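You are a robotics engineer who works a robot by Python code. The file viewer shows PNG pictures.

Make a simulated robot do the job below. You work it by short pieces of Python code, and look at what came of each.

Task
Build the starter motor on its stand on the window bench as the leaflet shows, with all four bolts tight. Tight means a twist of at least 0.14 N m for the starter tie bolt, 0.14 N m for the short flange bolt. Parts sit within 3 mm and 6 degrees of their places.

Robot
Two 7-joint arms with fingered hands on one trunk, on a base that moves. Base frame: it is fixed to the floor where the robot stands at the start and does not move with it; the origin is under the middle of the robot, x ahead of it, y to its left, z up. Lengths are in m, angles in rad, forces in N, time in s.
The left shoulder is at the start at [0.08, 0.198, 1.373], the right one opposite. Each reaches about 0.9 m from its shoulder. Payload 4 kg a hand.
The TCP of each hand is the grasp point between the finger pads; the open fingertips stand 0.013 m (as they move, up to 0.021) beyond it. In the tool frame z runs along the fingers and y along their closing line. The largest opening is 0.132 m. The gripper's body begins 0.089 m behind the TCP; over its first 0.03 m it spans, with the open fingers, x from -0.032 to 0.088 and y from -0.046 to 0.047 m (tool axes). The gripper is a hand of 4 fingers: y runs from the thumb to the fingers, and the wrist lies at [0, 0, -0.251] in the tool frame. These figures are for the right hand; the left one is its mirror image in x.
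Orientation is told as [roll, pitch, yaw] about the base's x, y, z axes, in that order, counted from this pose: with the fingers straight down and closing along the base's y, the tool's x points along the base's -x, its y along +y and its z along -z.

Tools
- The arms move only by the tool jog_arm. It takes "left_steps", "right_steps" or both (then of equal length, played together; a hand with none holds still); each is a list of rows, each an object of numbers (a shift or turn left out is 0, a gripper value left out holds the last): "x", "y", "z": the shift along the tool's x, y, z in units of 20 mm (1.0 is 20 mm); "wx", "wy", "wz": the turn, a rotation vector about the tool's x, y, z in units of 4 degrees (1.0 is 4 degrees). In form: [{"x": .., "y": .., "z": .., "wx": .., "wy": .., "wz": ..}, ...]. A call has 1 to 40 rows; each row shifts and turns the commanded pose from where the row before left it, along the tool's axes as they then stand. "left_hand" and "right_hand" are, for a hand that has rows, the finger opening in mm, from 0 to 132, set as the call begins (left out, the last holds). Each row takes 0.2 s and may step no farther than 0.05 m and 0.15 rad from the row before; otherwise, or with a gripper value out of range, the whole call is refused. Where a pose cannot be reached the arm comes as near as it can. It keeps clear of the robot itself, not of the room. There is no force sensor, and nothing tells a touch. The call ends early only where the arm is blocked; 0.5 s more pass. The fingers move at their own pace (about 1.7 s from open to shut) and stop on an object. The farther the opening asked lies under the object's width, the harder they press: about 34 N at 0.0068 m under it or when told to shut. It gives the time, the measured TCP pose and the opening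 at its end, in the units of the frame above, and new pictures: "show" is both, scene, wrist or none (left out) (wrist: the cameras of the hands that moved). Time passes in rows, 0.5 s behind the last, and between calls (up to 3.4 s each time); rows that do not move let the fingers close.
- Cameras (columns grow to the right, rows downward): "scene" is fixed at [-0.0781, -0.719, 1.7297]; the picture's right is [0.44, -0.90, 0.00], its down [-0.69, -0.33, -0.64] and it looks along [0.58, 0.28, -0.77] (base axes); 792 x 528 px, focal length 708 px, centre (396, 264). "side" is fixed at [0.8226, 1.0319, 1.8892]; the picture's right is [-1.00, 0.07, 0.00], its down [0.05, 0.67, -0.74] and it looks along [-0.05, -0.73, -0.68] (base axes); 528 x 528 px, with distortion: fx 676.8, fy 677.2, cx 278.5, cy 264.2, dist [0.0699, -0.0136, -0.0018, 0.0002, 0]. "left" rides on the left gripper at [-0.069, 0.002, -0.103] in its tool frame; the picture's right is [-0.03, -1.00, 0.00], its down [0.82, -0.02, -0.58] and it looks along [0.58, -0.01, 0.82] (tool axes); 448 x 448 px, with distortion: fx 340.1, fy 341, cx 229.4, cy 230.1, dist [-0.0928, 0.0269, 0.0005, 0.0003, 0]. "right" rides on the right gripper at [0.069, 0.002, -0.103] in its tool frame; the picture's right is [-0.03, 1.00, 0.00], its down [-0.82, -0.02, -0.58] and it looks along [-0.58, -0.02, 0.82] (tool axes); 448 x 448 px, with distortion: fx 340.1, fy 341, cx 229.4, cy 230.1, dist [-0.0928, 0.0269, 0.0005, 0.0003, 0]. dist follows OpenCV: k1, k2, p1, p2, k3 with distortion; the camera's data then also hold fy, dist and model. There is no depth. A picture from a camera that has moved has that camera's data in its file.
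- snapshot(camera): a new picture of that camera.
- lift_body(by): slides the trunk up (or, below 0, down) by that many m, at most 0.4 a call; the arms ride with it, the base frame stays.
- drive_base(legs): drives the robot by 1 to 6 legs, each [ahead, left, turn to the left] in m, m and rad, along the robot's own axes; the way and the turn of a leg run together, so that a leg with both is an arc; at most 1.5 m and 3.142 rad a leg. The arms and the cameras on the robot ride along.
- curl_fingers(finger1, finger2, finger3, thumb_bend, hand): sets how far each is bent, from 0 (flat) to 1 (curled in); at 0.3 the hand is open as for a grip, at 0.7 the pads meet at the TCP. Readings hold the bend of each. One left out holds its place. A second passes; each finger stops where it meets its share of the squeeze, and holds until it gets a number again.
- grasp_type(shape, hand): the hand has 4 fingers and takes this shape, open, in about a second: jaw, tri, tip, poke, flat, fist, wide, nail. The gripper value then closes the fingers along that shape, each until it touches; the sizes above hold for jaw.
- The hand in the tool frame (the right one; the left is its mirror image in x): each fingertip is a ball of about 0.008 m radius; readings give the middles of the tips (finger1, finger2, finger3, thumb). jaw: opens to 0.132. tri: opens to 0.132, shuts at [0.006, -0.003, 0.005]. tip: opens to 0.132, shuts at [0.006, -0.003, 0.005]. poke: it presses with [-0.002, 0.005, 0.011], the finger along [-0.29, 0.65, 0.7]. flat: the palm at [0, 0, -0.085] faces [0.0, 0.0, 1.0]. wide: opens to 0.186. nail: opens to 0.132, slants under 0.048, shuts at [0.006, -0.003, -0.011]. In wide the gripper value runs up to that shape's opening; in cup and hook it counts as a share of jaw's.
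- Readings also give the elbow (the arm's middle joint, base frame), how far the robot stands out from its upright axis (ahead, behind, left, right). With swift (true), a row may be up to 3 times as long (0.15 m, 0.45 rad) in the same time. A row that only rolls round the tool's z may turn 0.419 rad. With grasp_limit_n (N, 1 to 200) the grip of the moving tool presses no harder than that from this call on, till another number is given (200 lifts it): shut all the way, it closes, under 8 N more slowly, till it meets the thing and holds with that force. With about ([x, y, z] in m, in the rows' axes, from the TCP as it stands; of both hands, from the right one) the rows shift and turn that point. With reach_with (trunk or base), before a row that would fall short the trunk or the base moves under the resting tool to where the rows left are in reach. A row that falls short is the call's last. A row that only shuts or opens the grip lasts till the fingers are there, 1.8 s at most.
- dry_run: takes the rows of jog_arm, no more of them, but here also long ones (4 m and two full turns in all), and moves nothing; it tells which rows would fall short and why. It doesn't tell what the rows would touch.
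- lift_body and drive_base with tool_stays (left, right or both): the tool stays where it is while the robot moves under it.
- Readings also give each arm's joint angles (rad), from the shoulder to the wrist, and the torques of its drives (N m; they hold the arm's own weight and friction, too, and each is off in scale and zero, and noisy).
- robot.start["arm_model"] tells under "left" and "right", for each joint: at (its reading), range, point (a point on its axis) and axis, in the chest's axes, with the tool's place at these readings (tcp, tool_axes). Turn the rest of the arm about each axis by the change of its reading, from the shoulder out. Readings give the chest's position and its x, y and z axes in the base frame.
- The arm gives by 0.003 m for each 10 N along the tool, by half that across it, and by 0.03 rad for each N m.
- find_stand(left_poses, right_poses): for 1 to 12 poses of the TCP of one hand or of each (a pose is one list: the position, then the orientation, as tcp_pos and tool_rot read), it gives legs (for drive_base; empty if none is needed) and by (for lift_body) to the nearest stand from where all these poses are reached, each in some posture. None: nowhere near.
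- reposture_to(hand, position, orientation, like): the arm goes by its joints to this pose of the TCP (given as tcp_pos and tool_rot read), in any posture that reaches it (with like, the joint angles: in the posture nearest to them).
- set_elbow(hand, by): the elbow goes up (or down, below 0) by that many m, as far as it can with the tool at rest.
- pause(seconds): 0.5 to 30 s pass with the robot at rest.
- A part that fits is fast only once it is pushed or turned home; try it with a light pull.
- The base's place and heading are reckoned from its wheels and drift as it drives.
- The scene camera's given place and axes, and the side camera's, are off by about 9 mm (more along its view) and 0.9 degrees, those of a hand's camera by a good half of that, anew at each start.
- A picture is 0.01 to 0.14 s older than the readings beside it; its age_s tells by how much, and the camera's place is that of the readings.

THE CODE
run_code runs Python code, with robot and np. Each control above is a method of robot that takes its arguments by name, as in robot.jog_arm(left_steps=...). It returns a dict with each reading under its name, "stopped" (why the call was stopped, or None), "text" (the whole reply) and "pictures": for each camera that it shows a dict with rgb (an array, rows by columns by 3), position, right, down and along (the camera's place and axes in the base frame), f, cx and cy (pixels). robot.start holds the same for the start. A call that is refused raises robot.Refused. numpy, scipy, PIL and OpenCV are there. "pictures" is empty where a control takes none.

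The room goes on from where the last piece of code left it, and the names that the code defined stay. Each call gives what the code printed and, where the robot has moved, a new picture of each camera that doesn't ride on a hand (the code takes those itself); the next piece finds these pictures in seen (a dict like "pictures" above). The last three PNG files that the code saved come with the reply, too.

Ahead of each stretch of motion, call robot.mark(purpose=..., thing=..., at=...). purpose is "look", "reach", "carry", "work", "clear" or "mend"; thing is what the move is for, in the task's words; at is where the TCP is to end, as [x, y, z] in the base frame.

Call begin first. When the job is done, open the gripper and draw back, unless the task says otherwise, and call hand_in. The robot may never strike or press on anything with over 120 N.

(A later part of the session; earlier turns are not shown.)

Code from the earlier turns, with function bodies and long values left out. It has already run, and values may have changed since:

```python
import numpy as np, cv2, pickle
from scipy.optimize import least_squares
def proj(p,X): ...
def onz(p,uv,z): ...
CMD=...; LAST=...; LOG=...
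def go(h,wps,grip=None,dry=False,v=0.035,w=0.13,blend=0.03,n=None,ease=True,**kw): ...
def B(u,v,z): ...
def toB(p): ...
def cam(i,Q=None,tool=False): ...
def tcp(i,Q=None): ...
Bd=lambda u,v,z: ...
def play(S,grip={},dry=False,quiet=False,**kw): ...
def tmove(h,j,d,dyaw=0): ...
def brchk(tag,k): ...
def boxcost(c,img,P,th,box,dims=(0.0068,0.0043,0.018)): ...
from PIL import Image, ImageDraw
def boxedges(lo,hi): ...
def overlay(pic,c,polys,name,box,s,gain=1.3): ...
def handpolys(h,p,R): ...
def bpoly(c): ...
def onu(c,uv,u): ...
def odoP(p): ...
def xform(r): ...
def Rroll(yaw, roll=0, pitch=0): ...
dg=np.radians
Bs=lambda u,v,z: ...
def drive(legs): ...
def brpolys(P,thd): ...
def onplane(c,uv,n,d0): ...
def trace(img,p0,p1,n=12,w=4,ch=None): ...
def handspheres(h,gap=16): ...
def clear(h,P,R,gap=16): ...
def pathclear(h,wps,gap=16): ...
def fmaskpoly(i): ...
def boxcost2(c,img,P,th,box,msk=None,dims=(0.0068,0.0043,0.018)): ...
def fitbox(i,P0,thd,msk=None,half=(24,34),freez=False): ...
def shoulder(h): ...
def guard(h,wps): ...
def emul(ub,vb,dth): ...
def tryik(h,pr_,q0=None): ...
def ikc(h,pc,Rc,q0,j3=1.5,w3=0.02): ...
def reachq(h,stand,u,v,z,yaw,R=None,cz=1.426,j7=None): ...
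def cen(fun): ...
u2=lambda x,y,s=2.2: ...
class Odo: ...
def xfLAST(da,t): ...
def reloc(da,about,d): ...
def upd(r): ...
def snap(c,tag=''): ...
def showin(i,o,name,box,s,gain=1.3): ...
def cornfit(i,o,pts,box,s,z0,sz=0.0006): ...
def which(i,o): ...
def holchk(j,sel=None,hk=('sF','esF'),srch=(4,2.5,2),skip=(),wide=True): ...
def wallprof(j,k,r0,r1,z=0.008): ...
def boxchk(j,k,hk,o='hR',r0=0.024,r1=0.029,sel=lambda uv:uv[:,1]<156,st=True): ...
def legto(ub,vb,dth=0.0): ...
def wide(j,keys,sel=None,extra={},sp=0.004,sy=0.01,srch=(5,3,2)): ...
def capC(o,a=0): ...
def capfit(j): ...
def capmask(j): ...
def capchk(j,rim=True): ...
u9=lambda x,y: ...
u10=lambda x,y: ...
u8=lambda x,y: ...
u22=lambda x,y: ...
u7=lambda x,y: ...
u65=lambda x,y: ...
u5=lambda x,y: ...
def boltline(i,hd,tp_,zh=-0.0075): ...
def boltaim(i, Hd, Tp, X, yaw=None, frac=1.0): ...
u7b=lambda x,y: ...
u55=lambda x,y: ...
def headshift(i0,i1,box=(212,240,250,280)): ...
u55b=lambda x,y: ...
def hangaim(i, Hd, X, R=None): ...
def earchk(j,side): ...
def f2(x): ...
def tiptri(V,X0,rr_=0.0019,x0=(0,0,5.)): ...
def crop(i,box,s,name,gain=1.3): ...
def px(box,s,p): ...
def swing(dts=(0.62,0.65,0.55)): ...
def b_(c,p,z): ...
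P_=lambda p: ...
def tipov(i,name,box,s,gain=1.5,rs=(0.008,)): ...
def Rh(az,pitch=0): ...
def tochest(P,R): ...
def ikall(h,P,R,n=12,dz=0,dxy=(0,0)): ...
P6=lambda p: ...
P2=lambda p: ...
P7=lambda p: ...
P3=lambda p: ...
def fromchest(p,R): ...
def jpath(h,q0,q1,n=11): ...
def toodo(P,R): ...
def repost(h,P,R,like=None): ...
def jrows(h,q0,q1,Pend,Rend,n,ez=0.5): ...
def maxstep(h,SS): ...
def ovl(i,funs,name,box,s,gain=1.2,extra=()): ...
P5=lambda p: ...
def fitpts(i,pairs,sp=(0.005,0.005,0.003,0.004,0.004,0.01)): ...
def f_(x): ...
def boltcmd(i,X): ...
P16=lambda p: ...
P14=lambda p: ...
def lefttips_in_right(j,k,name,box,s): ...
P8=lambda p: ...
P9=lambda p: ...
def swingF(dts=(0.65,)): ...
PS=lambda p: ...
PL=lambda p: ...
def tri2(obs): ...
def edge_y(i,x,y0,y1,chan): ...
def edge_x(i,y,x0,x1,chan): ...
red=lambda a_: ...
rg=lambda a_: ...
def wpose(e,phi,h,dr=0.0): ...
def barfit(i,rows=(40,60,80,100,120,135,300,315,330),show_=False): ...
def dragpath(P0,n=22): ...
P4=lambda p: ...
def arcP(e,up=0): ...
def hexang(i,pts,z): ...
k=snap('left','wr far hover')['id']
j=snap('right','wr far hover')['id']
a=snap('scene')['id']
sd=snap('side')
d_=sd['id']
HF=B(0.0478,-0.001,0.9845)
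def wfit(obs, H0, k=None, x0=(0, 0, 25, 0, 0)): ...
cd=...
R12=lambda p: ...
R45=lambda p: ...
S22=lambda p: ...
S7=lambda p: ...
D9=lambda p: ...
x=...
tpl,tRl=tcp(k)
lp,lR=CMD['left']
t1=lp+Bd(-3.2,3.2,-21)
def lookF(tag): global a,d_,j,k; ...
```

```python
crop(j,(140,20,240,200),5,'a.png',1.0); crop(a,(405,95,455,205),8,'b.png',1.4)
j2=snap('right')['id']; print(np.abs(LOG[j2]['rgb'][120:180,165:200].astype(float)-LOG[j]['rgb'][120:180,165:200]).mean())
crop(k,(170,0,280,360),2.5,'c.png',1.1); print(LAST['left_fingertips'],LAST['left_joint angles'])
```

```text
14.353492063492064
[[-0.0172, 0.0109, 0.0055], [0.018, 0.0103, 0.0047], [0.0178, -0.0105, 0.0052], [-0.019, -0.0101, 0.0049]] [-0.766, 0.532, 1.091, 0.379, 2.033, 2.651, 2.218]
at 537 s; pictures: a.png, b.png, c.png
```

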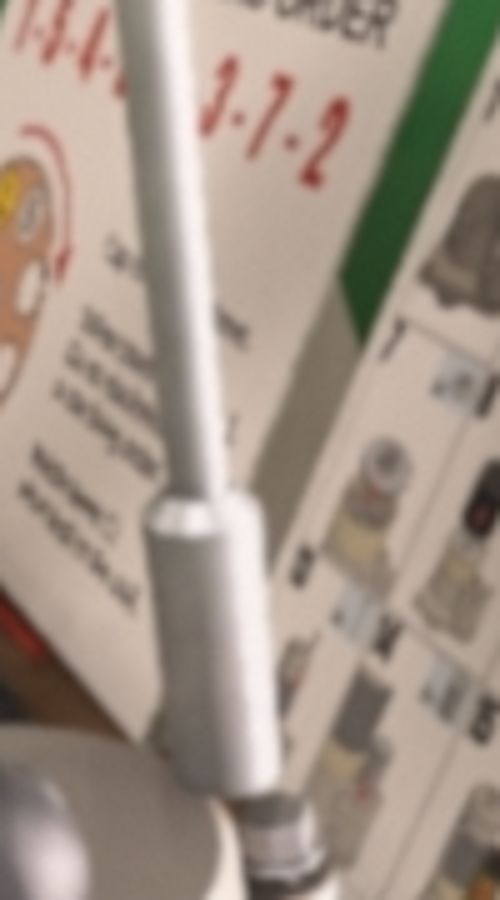

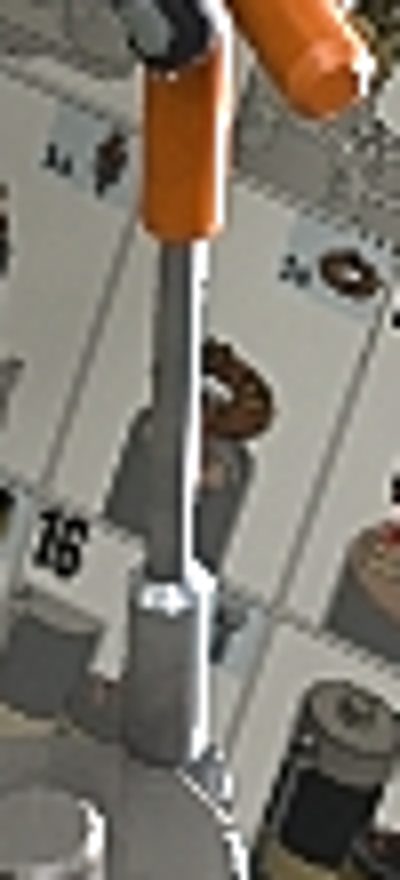

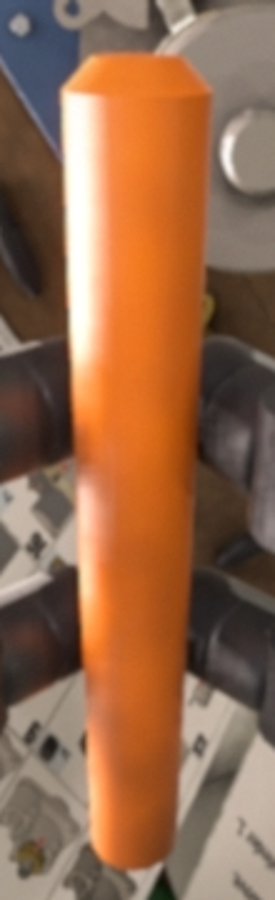

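```python
import inspect
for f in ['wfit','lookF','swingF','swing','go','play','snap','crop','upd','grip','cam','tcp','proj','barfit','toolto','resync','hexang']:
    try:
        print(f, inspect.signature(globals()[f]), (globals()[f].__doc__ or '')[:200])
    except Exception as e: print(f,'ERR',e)
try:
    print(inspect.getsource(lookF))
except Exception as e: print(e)
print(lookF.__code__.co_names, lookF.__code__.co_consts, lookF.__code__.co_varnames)
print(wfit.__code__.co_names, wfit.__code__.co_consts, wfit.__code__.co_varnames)
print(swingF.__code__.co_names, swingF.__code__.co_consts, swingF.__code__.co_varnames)
print(LAST.keys())
```

```text
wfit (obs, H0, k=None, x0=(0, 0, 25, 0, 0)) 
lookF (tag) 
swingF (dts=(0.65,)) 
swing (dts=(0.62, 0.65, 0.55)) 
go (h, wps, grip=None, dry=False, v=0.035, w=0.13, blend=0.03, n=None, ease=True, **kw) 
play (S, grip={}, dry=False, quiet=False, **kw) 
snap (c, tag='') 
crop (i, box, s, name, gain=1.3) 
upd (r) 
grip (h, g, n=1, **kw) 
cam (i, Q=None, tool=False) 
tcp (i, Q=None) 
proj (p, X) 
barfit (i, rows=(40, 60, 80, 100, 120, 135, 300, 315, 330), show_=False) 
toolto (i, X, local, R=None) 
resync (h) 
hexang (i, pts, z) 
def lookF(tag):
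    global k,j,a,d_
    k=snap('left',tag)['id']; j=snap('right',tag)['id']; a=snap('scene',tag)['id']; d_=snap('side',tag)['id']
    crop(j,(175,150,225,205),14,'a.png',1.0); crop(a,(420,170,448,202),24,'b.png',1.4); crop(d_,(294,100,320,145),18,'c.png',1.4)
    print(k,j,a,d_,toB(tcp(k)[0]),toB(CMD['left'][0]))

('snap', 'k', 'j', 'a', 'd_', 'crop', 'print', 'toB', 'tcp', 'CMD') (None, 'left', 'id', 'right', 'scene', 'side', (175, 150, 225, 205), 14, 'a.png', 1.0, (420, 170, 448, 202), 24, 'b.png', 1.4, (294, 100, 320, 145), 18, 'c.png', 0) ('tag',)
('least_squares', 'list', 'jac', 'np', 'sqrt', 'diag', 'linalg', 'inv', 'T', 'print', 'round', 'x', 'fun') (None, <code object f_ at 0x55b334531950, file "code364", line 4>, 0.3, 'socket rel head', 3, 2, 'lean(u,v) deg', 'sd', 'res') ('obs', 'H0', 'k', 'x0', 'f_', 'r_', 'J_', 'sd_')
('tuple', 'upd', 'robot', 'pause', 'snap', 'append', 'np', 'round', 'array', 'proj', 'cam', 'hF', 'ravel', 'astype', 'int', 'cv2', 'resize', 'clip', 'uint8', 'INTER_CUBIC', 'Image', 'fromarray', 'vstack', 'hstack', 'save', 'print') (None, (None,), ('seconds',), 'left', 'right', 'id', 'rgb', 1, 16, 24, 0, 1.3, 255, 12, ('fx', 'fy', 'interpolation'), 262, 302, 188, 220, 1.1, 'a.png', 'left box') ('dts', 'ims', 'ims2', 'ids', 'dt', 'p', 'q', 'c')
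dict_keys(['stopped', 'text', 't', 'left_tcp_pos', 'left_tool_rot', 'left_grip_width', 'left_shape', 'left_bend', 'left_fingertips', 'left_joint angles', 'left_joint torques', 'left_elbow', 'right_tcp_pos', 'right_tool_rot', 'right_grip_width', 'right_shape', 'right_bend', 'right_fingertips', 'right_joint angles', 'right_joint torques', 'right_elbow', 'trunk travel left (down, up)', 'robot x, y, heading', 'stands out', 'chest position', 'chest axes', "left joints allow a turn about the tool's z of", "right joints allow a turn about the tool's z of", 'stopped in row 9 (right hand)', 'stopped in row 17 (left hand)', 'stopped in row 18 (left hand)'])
at 537 s; pictures: none, as the robot has not moved
```

```python
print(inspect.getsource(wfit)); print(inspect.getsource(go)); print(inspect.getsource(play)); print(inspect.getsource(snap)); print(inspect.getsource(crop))
lookF('w0')
print(LAST['t'])
```

```text
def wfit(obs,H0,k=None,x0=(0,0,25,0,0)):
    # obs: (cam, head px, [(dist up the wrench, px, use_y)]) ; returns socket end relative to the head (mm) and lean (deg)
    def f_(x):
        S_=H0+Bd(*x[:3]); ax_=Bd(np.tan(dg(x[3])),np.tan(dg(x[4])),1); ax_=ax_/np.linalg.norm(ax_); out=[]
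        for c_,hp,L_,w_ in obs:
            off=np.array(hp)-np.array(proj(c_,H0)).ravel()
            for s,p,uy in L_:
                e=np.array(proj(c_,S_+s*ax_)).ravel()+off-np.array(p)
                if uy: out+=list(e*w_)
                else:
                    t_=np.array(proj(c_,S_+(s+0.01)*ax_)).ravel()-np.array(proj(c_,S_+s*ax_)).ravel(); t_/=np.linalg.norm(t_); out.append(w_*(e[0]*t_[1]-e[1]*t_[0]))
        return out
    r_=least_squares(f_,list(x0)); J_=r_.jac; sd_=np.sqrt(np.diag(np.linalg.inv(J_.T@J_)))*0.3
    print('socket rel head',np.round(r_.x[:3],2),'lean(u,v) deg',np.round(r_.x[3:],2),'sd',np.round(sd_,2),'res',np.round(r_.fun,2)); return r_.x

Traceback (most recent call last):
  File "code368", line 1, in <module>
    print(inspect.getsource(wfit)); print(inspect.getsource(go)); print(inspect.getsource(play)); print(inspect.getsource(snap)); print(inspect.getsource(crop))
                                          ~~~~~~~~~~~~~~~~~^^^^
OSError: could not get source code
at 537 s; pictures: none, as the robot has not moved
```

```python
lookF('w0')
print(LAST['t'])
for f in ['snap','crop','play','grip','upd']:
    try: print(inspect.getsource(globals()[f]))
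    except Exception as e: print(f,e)
```

```text
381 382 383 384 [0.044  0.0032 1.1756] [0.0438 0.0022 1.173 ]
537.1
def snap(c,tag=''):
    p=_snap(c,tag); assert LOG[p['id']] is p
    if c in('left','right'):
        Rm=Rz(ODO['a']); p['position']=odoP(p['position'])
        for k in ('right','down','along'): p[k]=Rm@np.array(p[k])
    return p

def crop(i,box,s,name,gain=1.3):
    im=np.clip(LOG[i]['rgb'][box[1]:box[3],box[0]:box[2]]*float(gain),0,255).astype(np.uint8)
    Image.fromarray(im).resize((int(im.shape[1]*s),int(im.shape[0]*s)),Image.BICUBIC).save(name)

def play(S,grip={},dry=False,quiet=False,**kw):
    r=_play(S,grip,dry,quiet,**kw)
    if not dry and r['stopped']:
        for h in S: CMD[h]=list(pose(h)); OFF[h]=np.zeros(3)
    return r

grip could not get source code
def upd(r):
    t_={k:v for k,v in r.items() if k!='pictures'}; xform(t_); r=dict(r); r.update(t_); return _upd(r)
at 537 s; pictures: a.png, b.png, c.png
```

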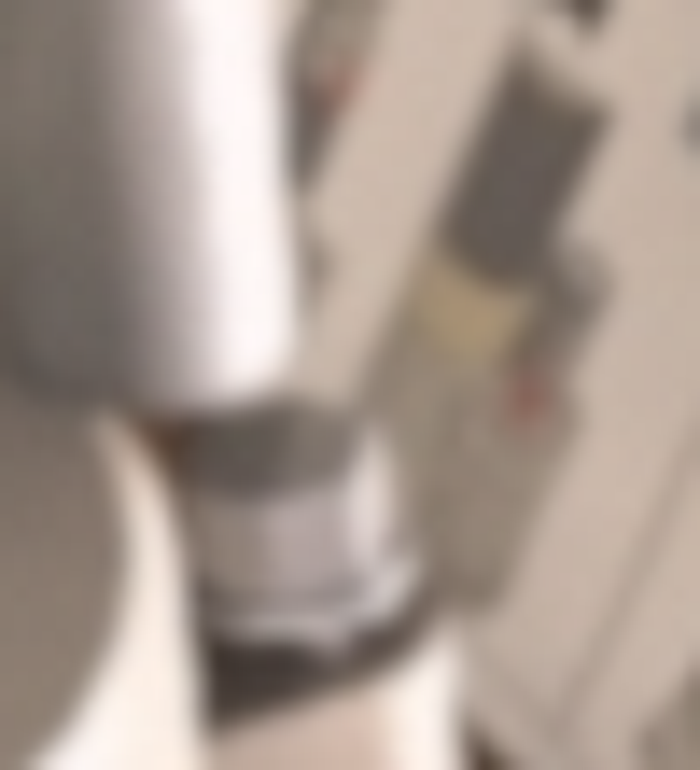

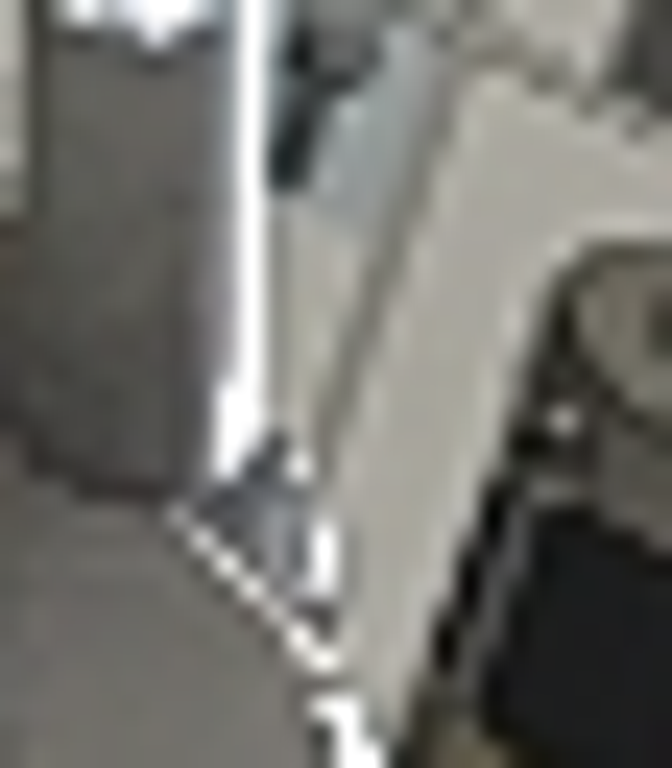

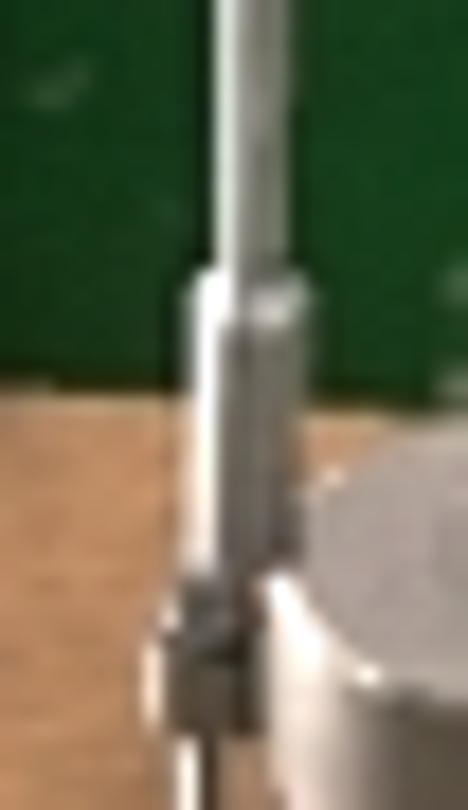

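```python
for i in range(372,385): print(i,LOG[i].get('name',LOG[i].get('cam')),LOG[i].get('tag'),LOG[i].get('t'),LOG[i].get('age_s'))
print(LOG[382].keys())
ims=[LOG[i]['rgb'][110:215,160:230] for i in (377,380,382)]
im=np.hstack(ims); Image.fromarray(im).resize((im.shape[1]*6,im.shape[0]*6),Image.BICUBIC).save('a.png')
Image.fromarray(LOG[382]['rgb']).resize((896,896),Image.BICUBIC).save('b.png')
Image.fromarray(LOG[383]['rgb']).resize((1584,1056),Image.BICUBIC).save('c.png')
```

```text
372 left wr far hover None 0.054
373 right wr far hover None 0.025
374 scene  None 0.031
375 side  None 0.053
376 left wr far low None 0.049
377 right wr far low None 0.03
378 scene wr far low None 0.036
379 side wr far low None 0.024
380 right  None 0.03
381 left w0 None 0.049
382 right w0 None 0.03
383 scene w0 None 0.036
384 side w0 None 0.024
dict_keys(['position', 'right', 'down', 'along', 'f', 'cx', 'cy', 'fy', 'dist', 'model', 'age_s', 'rgb', 'cam', 'tag', 'epoch', 'id', 'read', 'cmd'])
at 537 s; pictures: a.png, b.png, c.png
```

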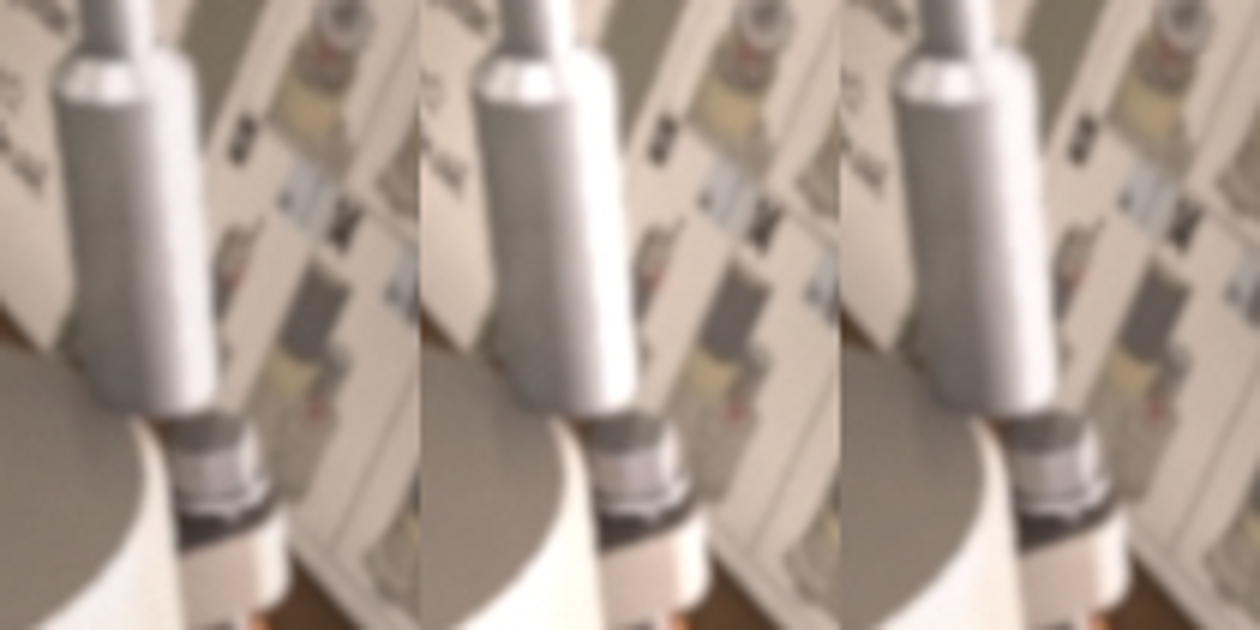

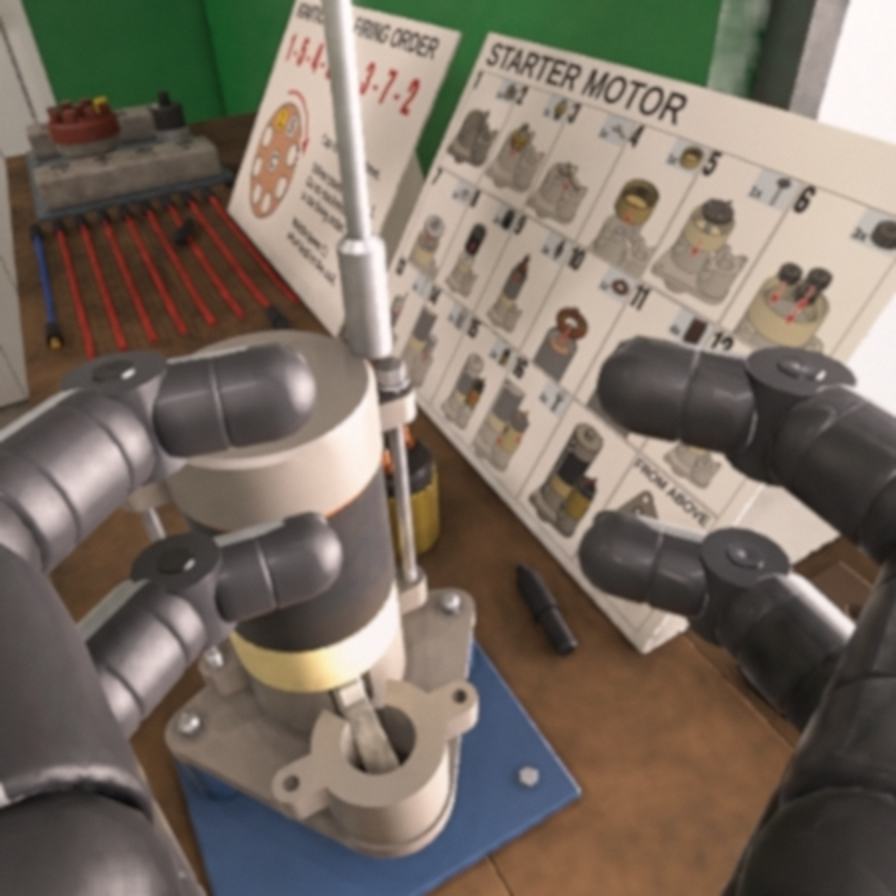

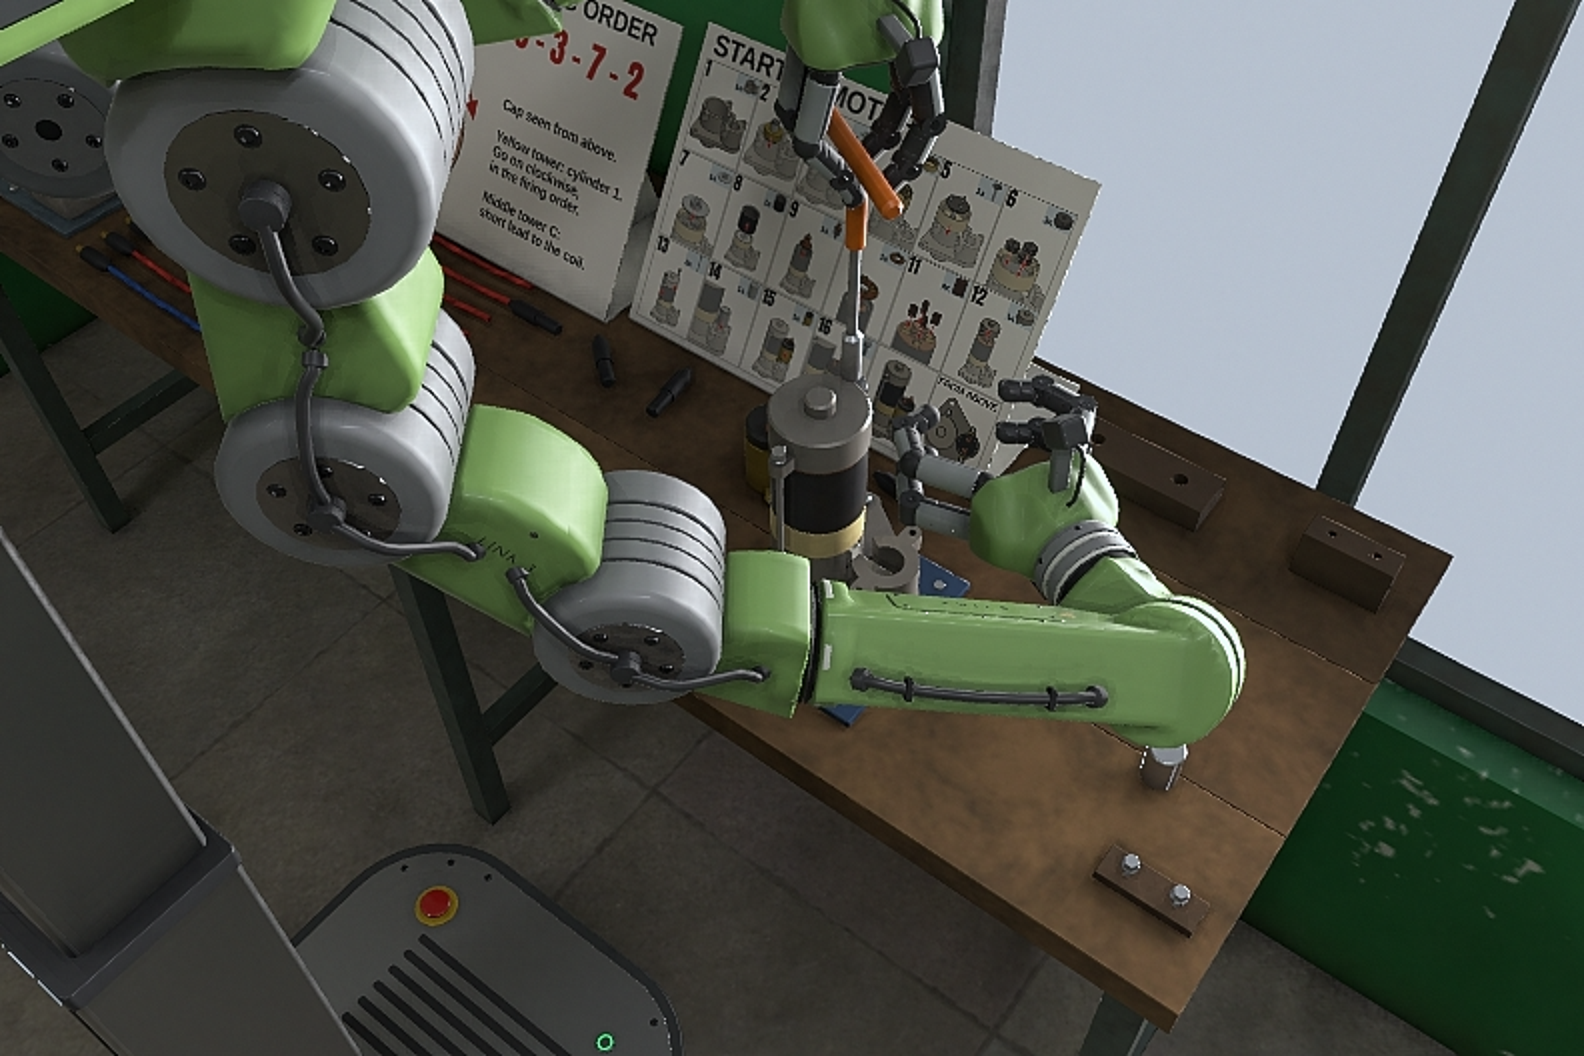

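```python
crop(382,(150,0,215,200),5,'a.png',1.0); crop(383,(410,90,445,200),10,'b.png',1.4); crop(384,(285,30,330,145),9,'c.png',1.4)
for i in (382,383,384): print(i,np.round(np.array(proj(cam(i),HF)).ravel(),2))
```

```text
382 [194.6  181.33]
383 [427.79 188.81]
384 [305.64 134.51]
at 537 s; pictures: a.png, b.png, c.png
```

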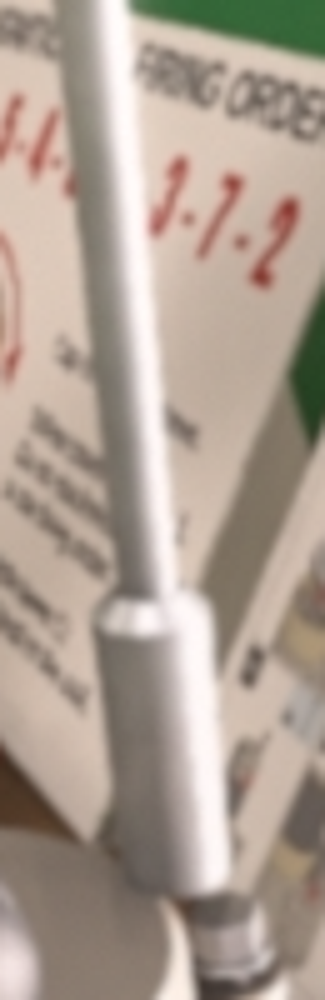

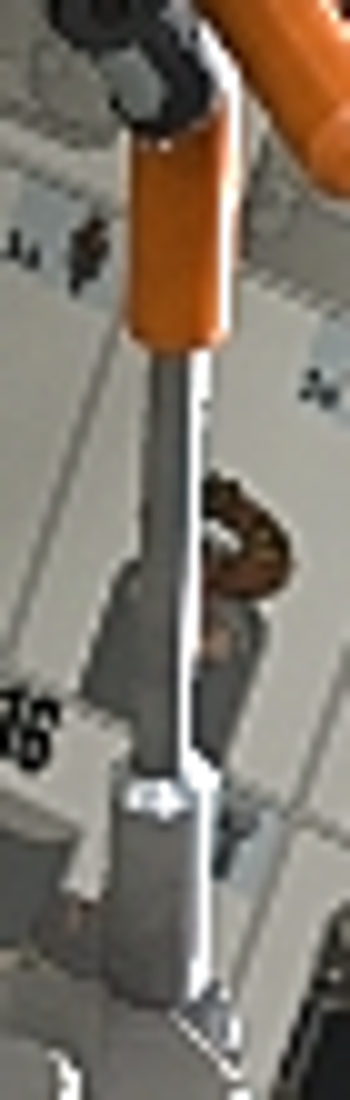

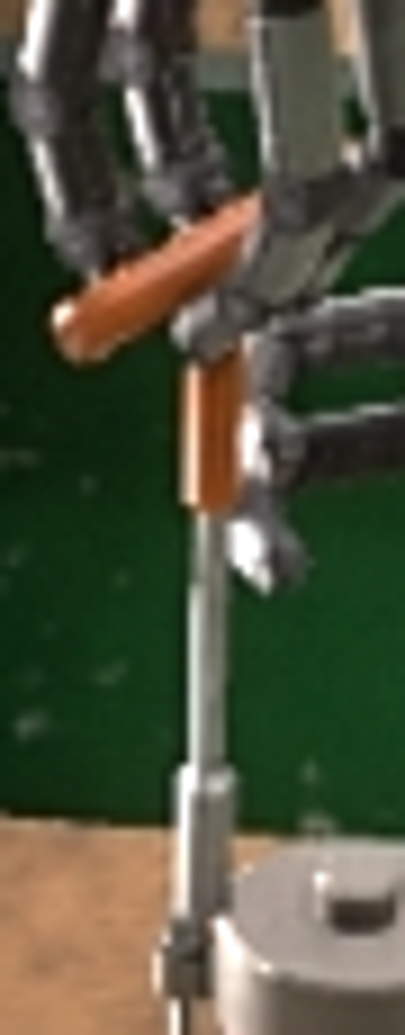

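```python
obs=[(cam(382),(195.4,182.4),[(0.0,(185.1,173.2),True),(0.035,(181.2,128),False),(0.12,(169.2,5),False)],1.0),
(cam(383),(429.5,190.4),[(0.003,(425.6,186),False),(0.025,(426.0,175),False),(0.13,(428.05,120),False)],0.7),
(cam(384),(305.4,133.6),[(0.035,(307.7,119),False),(0.13,(308.4,83),False)],0.7)]
x=wfit(obs,HF)
print(barfit(381))
print(LAST['left_joint angles'],LAST['left_joint torques'],LAST['left_grip_width'],LAST['left_tool_rot'],LAST["left joints allow a turn about the tool's z of"])
print(np.round(tcp(381)[1],4)); print(np.round(CMD['left'][1],4))
```

```text
socket rel head [-5.59  3.64  7.72] lean(u,v) deg [0.77 0.23] sd [0.39 0.83 0.59 0.29 0.59] res [ 0.24 -0.02  0.31 -0.12  0.02  0.02  0.05 -0.09 -0.09]
bar y,z at x=0 [-0.74 11.35] yaw,pitch deg [  0.34 -13.38] n 18 rms 0.331
[-0.7354 11.3544  0.006  -0.2336]
[-0.766, 0.532, 1.091, 0.379, 2.033, 2.651, 2.218] [-0.48, 15.82, 14.11, 6.18, 0.02, 0.01, -0.07] 0.0037 [0.006, 0.001, -2.3550000000000004] [5.411, -0.873]
[[ 0.7061  0.708   0.0049]
 [ 0.7081 -0.7061 -0.0038]
 [ 0.0008  0.0062 -1.    ]]
[[ 0.7091  0.7051  0.    ]
 [ 0.7051 -0.7091  0.    ]
 [ 0.      0.     -1.    ]]
at 537 s; pictures: none, as the robot has not moved
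```

```python
robot.mark(purpose='carry',thing='socket wrench onto the far tie bolt',at=list(B(0.0505,-0.001,1.173)))
R=CMD['left'][1]
r=go('left',[(B(0.0440,0.002,1.1785),R),(B(0.0505,-0.001,1.1785),R),(B(0.0505,-0.001,1.174),R)],v=0.004,blend=0.002)
upd(robot.pause(seconds=0.6))
lookF('w1')
crop(j,(150,0,215,200),5,'a.png',1.0); crop(a,(410,90,445,200),10,'b.png',1.4); crop(d_,(285,30,330,145),9,'c.png',1.4)
```

```text
left pos [ 0.6492 -0.4224  1.1765] rpy [ 0.006  0.001 -2.357] | meas-cmd mm [-1.   0.5  2.5] mrad [-3.5 -4.9  2.1] w 0.0029 t 538.8
385 386 387 388 [ 0.0517 -0.0001  1.1763] [ 0.0505 -0.001   1.174 ]
at 539 s; pictures: scene, side, a.png, b.png, c.png
```

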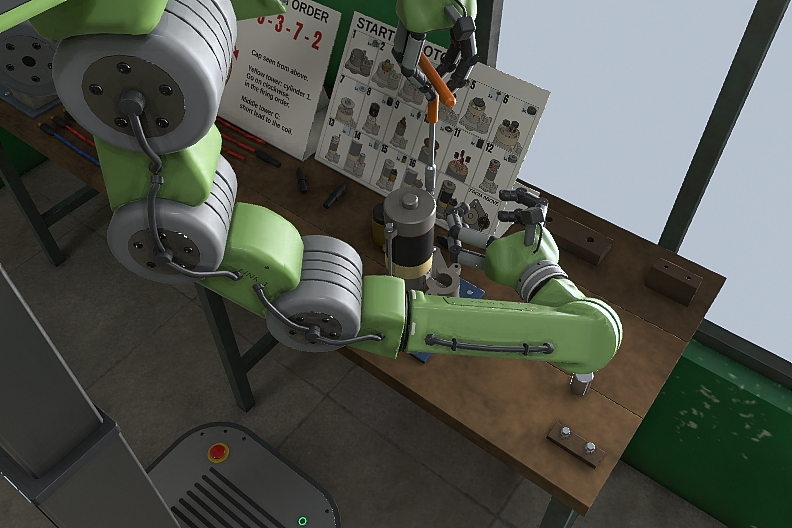

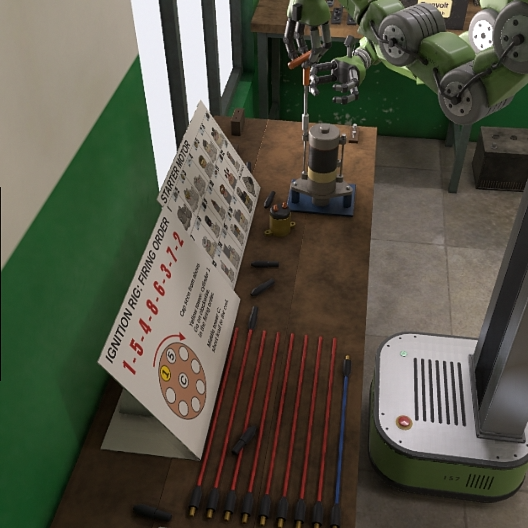

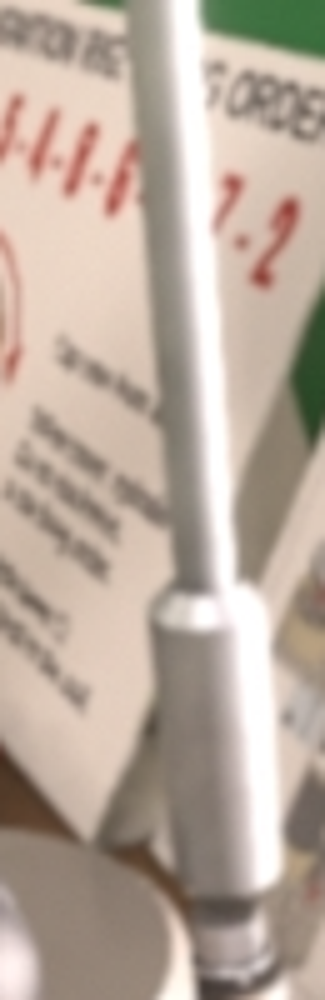

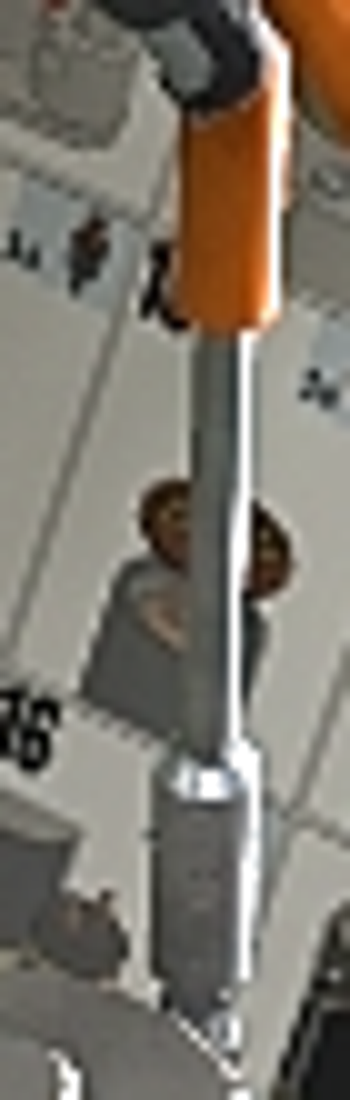

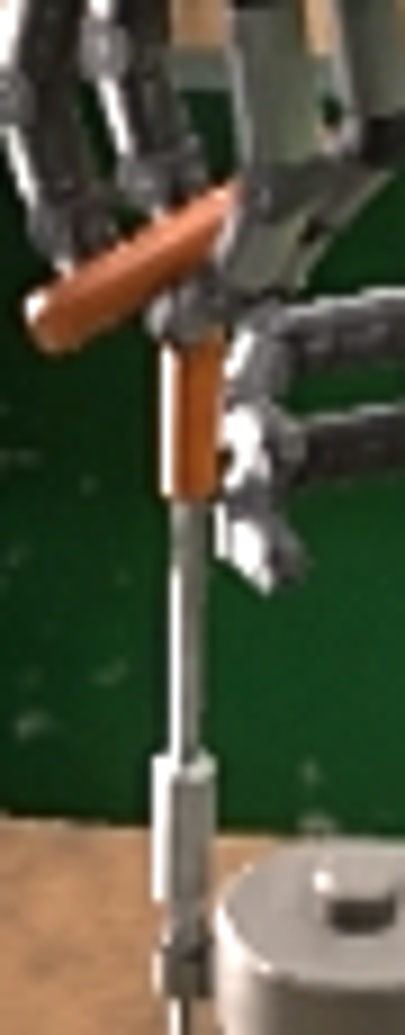

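```python
obs=[(cam(386),(195.4,182.4),[(0.0,(195.2,174.2),True),(0.035,(192.3,128),False),(0.12,(182.7,5),False)],1.0),
(cam(387),(429.5,190.4),[(0.003,(429.9,185),False),(0.025,(430.6,173),False),(0.13,(433.05,118),False)],0.7),
(cam(388),(305.4,133.6),[(0.003,(305.0,129),False),(0.035,(305.4,118),False),(0.13,(306.1,82),False)],0.7)]
x=wfit(obs,HF)
lookF('w2')
```

```text
socket rel head [0.78 0.2  6.62] lean(u,v) deg [ 0.68 -0.08] sd [0.39 0.79 0.58 0.29 0.56] res [ 0.32 -0.02  0.38 -0.1  -0.    0.09 -0.03 -0.14 -0.    0.02]
389 390 391 392 [ 0.0517 -0.0001  1.1763] [ 0.0505 -0.001   1.174 ]
at 539 s; pictures: a.png, b.png, c.png
```

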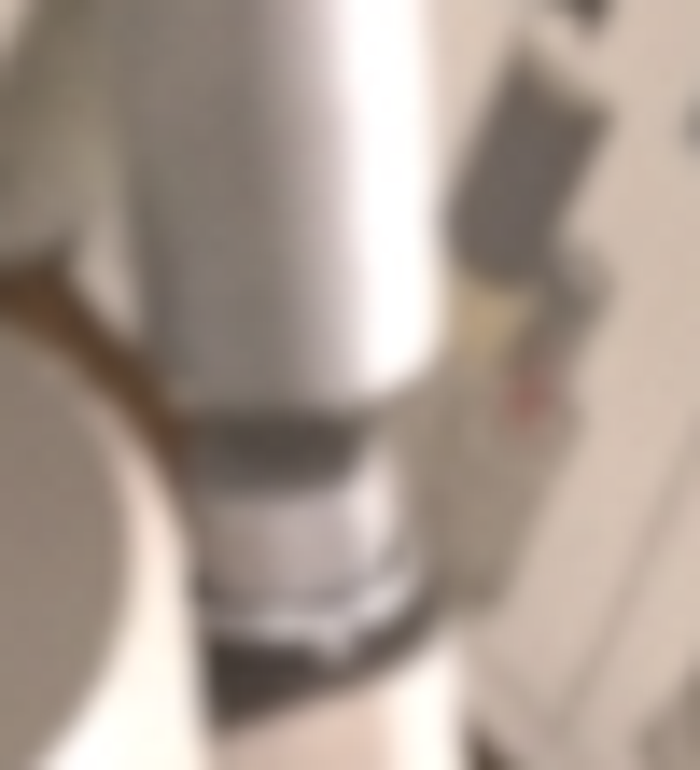

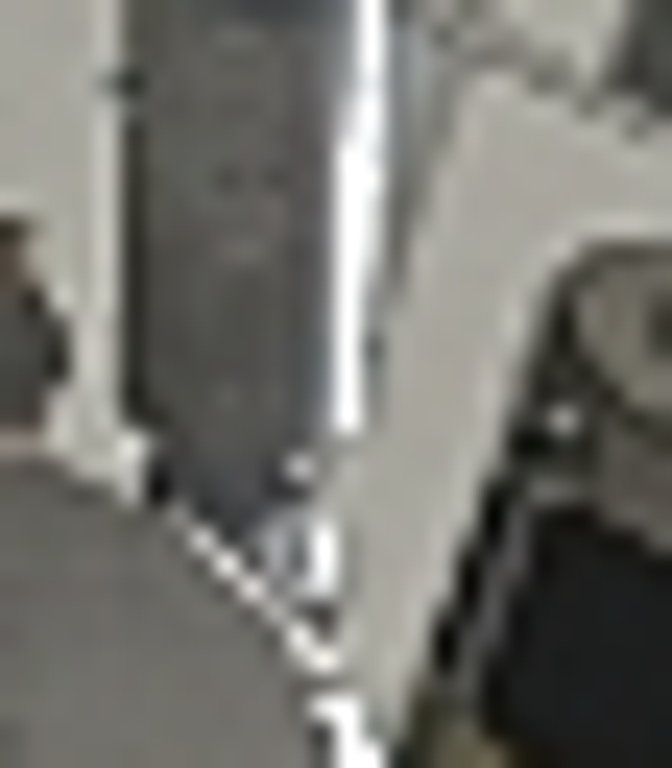

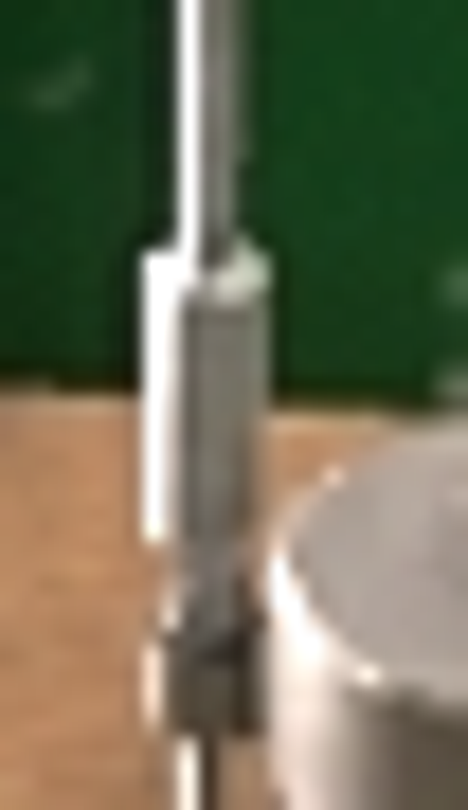

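```python
robot.mark(purpose='work',thing='seat the socket on the far tie bolt',at=list(B(0.0500,-0.001,1.163)))
r=go('left',[(B(0.0502,-0.001,1.163),R)],v=0.003)
lookF('w3')
print(LAST['left_joint torques'])
```

```text
left pos [ 0.648  -0.4224  1.1651] rpy [ 0.006  0.001 -2.357] | meas-cmd mm [-1.9  0.4  2.1] mrad [-3.5 -4.9  2.1] w 0.0035 t 540.9
393 394 395 396 [ 0.0498 -0.0001  1.1654] [ 0.0502 -0.001   1.163 ]
[-0.79, 15.48, 13.36, 5.59, 0.04, -0.05, -0.04]
at 541 s; pictures: scene, side, a.png, b.png, c.png
```

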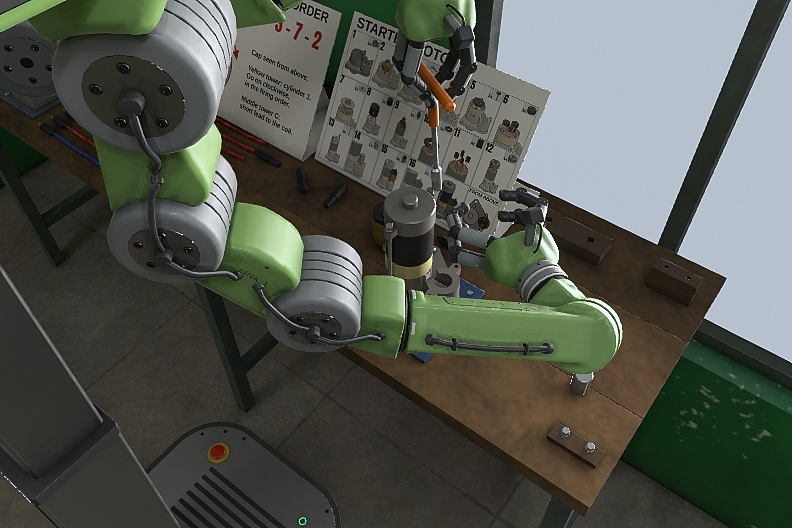

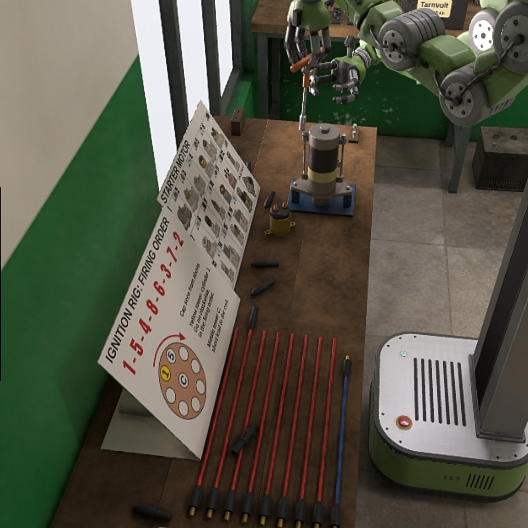

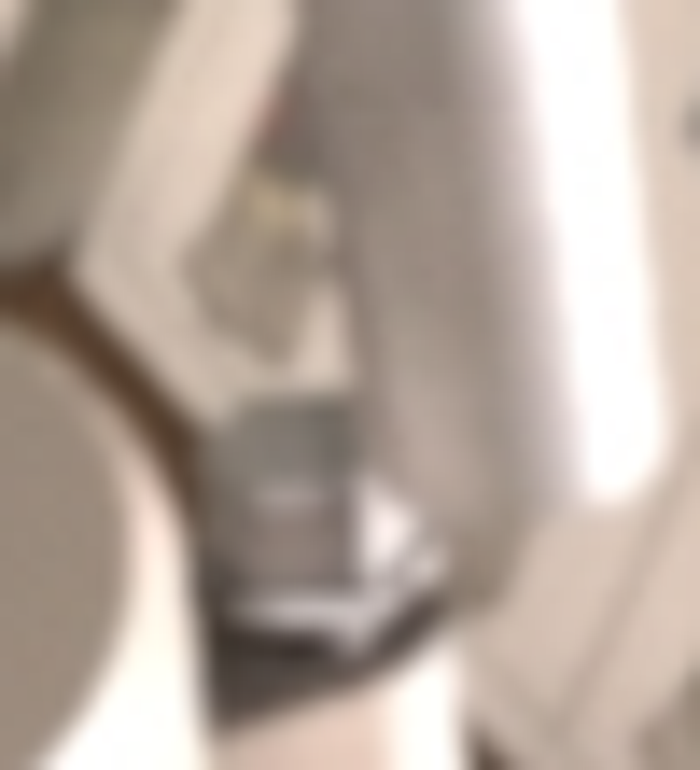

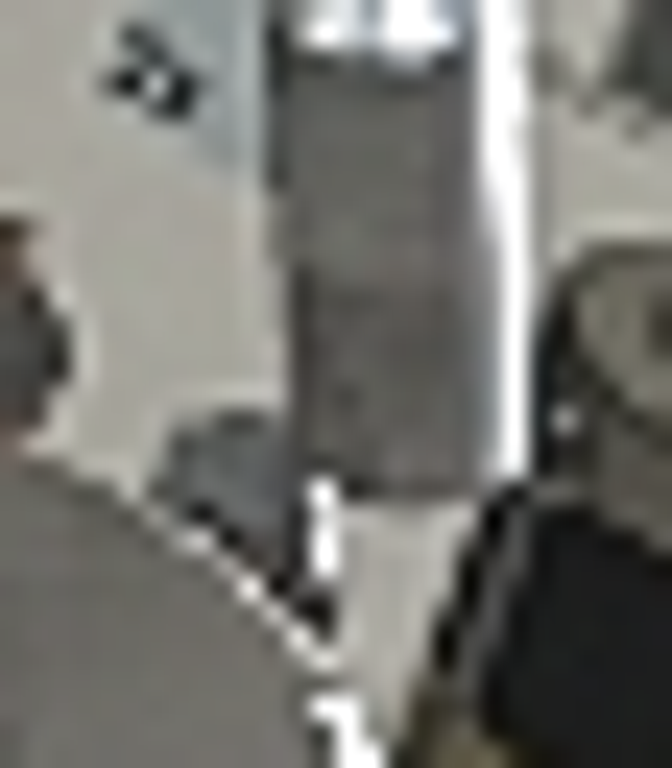

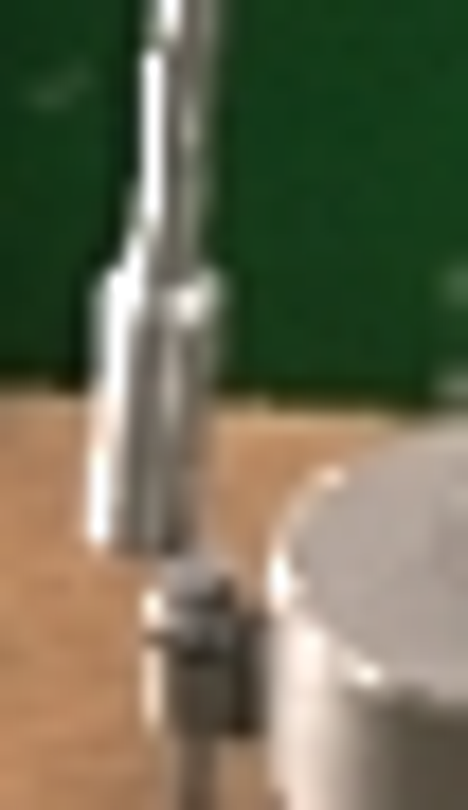

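```python
def series(dts,boxr=(165,120,235,205),s=4):
    ims=[];ids=[]
    for dt in dts:
        if dt: upd(robot.pause(seconds=dt))
        p=snap('right'); ids.append((p['id'],LAST['t'])); ims.append(p['rgb'][boxr[1]:boxr[3],boxr[0]:boxr[2]])
    im=np.hstack(ims); Image.fromarray(im).resize((im.shape[1]*s,im.shape[0]*s),Image.BICUBIC).save('a.png'); print(ids)
series([0,0.5,0.55,0.6,0.5])
```

```text
[(397, 540.9), (398, 541.5), (399, 542.0), (400, 542.6), (401, 543.2)]
at 543 s; pictures: scene, side, a.png
```

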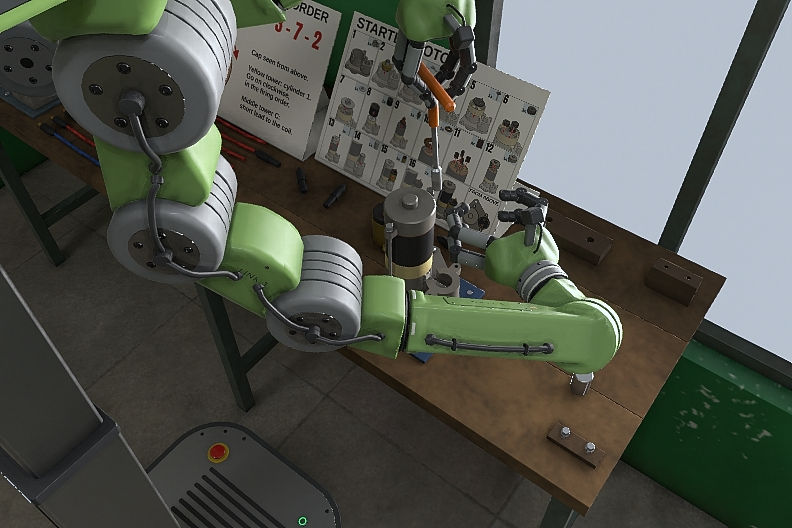

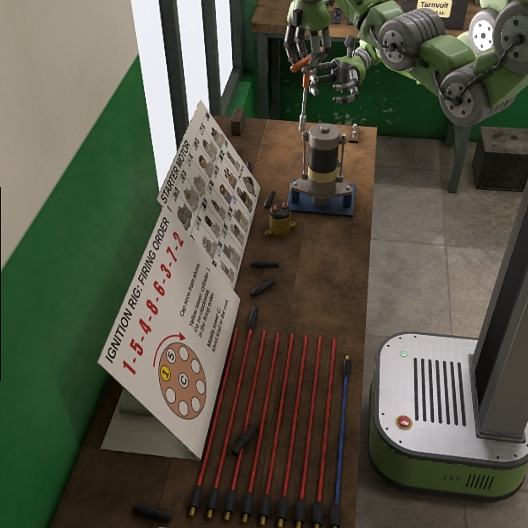

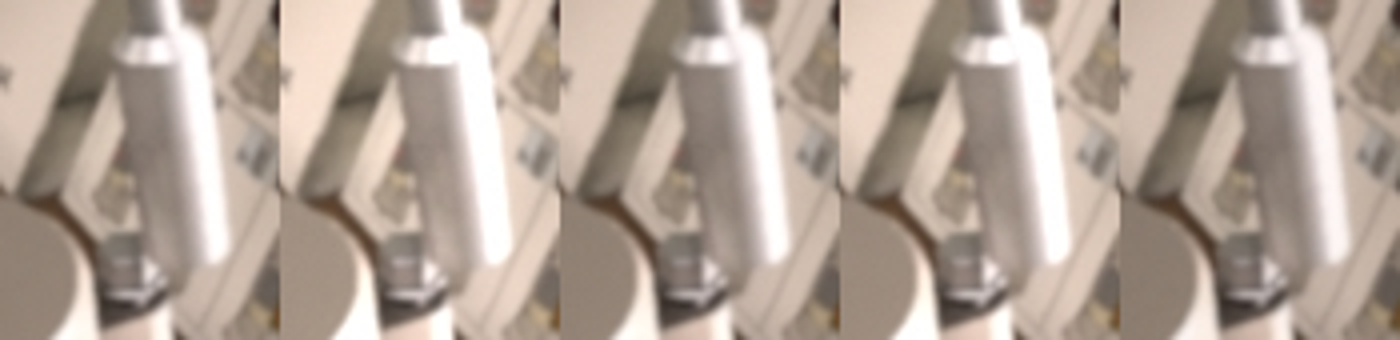

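```python
obs=[(cam(394),(195.4,182.4),[(0.0,(211.9,182.0),True),(0.035,(205.2,137),False)],1.0),
(cam(395),(429.5,190.4),[(0.0,(437.2,186.3),True),(0.025,(436.7,174),False)],0.7),
(cam(396),(305.4,133.6),[(0.003,(301.8,129),False),(0.035,(302.8,117.8),False)],0.7)]
x=wfit(obs,HF)
im=np.hstack([LOG[385]['rgb'],LOG[393]['rgb']]); Image.fromarray(im).resize((1792,896),Image.BICUBIC).save('a.png')
im=np.hstack([LOG[i]['rgb'][20:200,390:480] for i in (383,387,395)]); Image.fromarray(im).resize((im.shape[1]*6,im.shape[0]*6),Image.BICUBIC).save('b.png')
im=np.hstack([LOG[i]['rgb'][0:215,150:240] for i in (382,386,394)]); Image.fromarray(im).resize((im.shape[1]*5,im.shape[0]*5),Image.BICUBIC).save('c.png')
```

```text
socket rel head [10.67 -5.95  0.29] lean(u,v) deg [-4.96 -0.02] sd [0.59 1.06 0.82 1.23 2.62] res [ 0.19 -0.36 -0.09 -0.3   1.2   0.17  0.03 -0.27]
at 543 s; pictures: a.png, b.png, c.png
```

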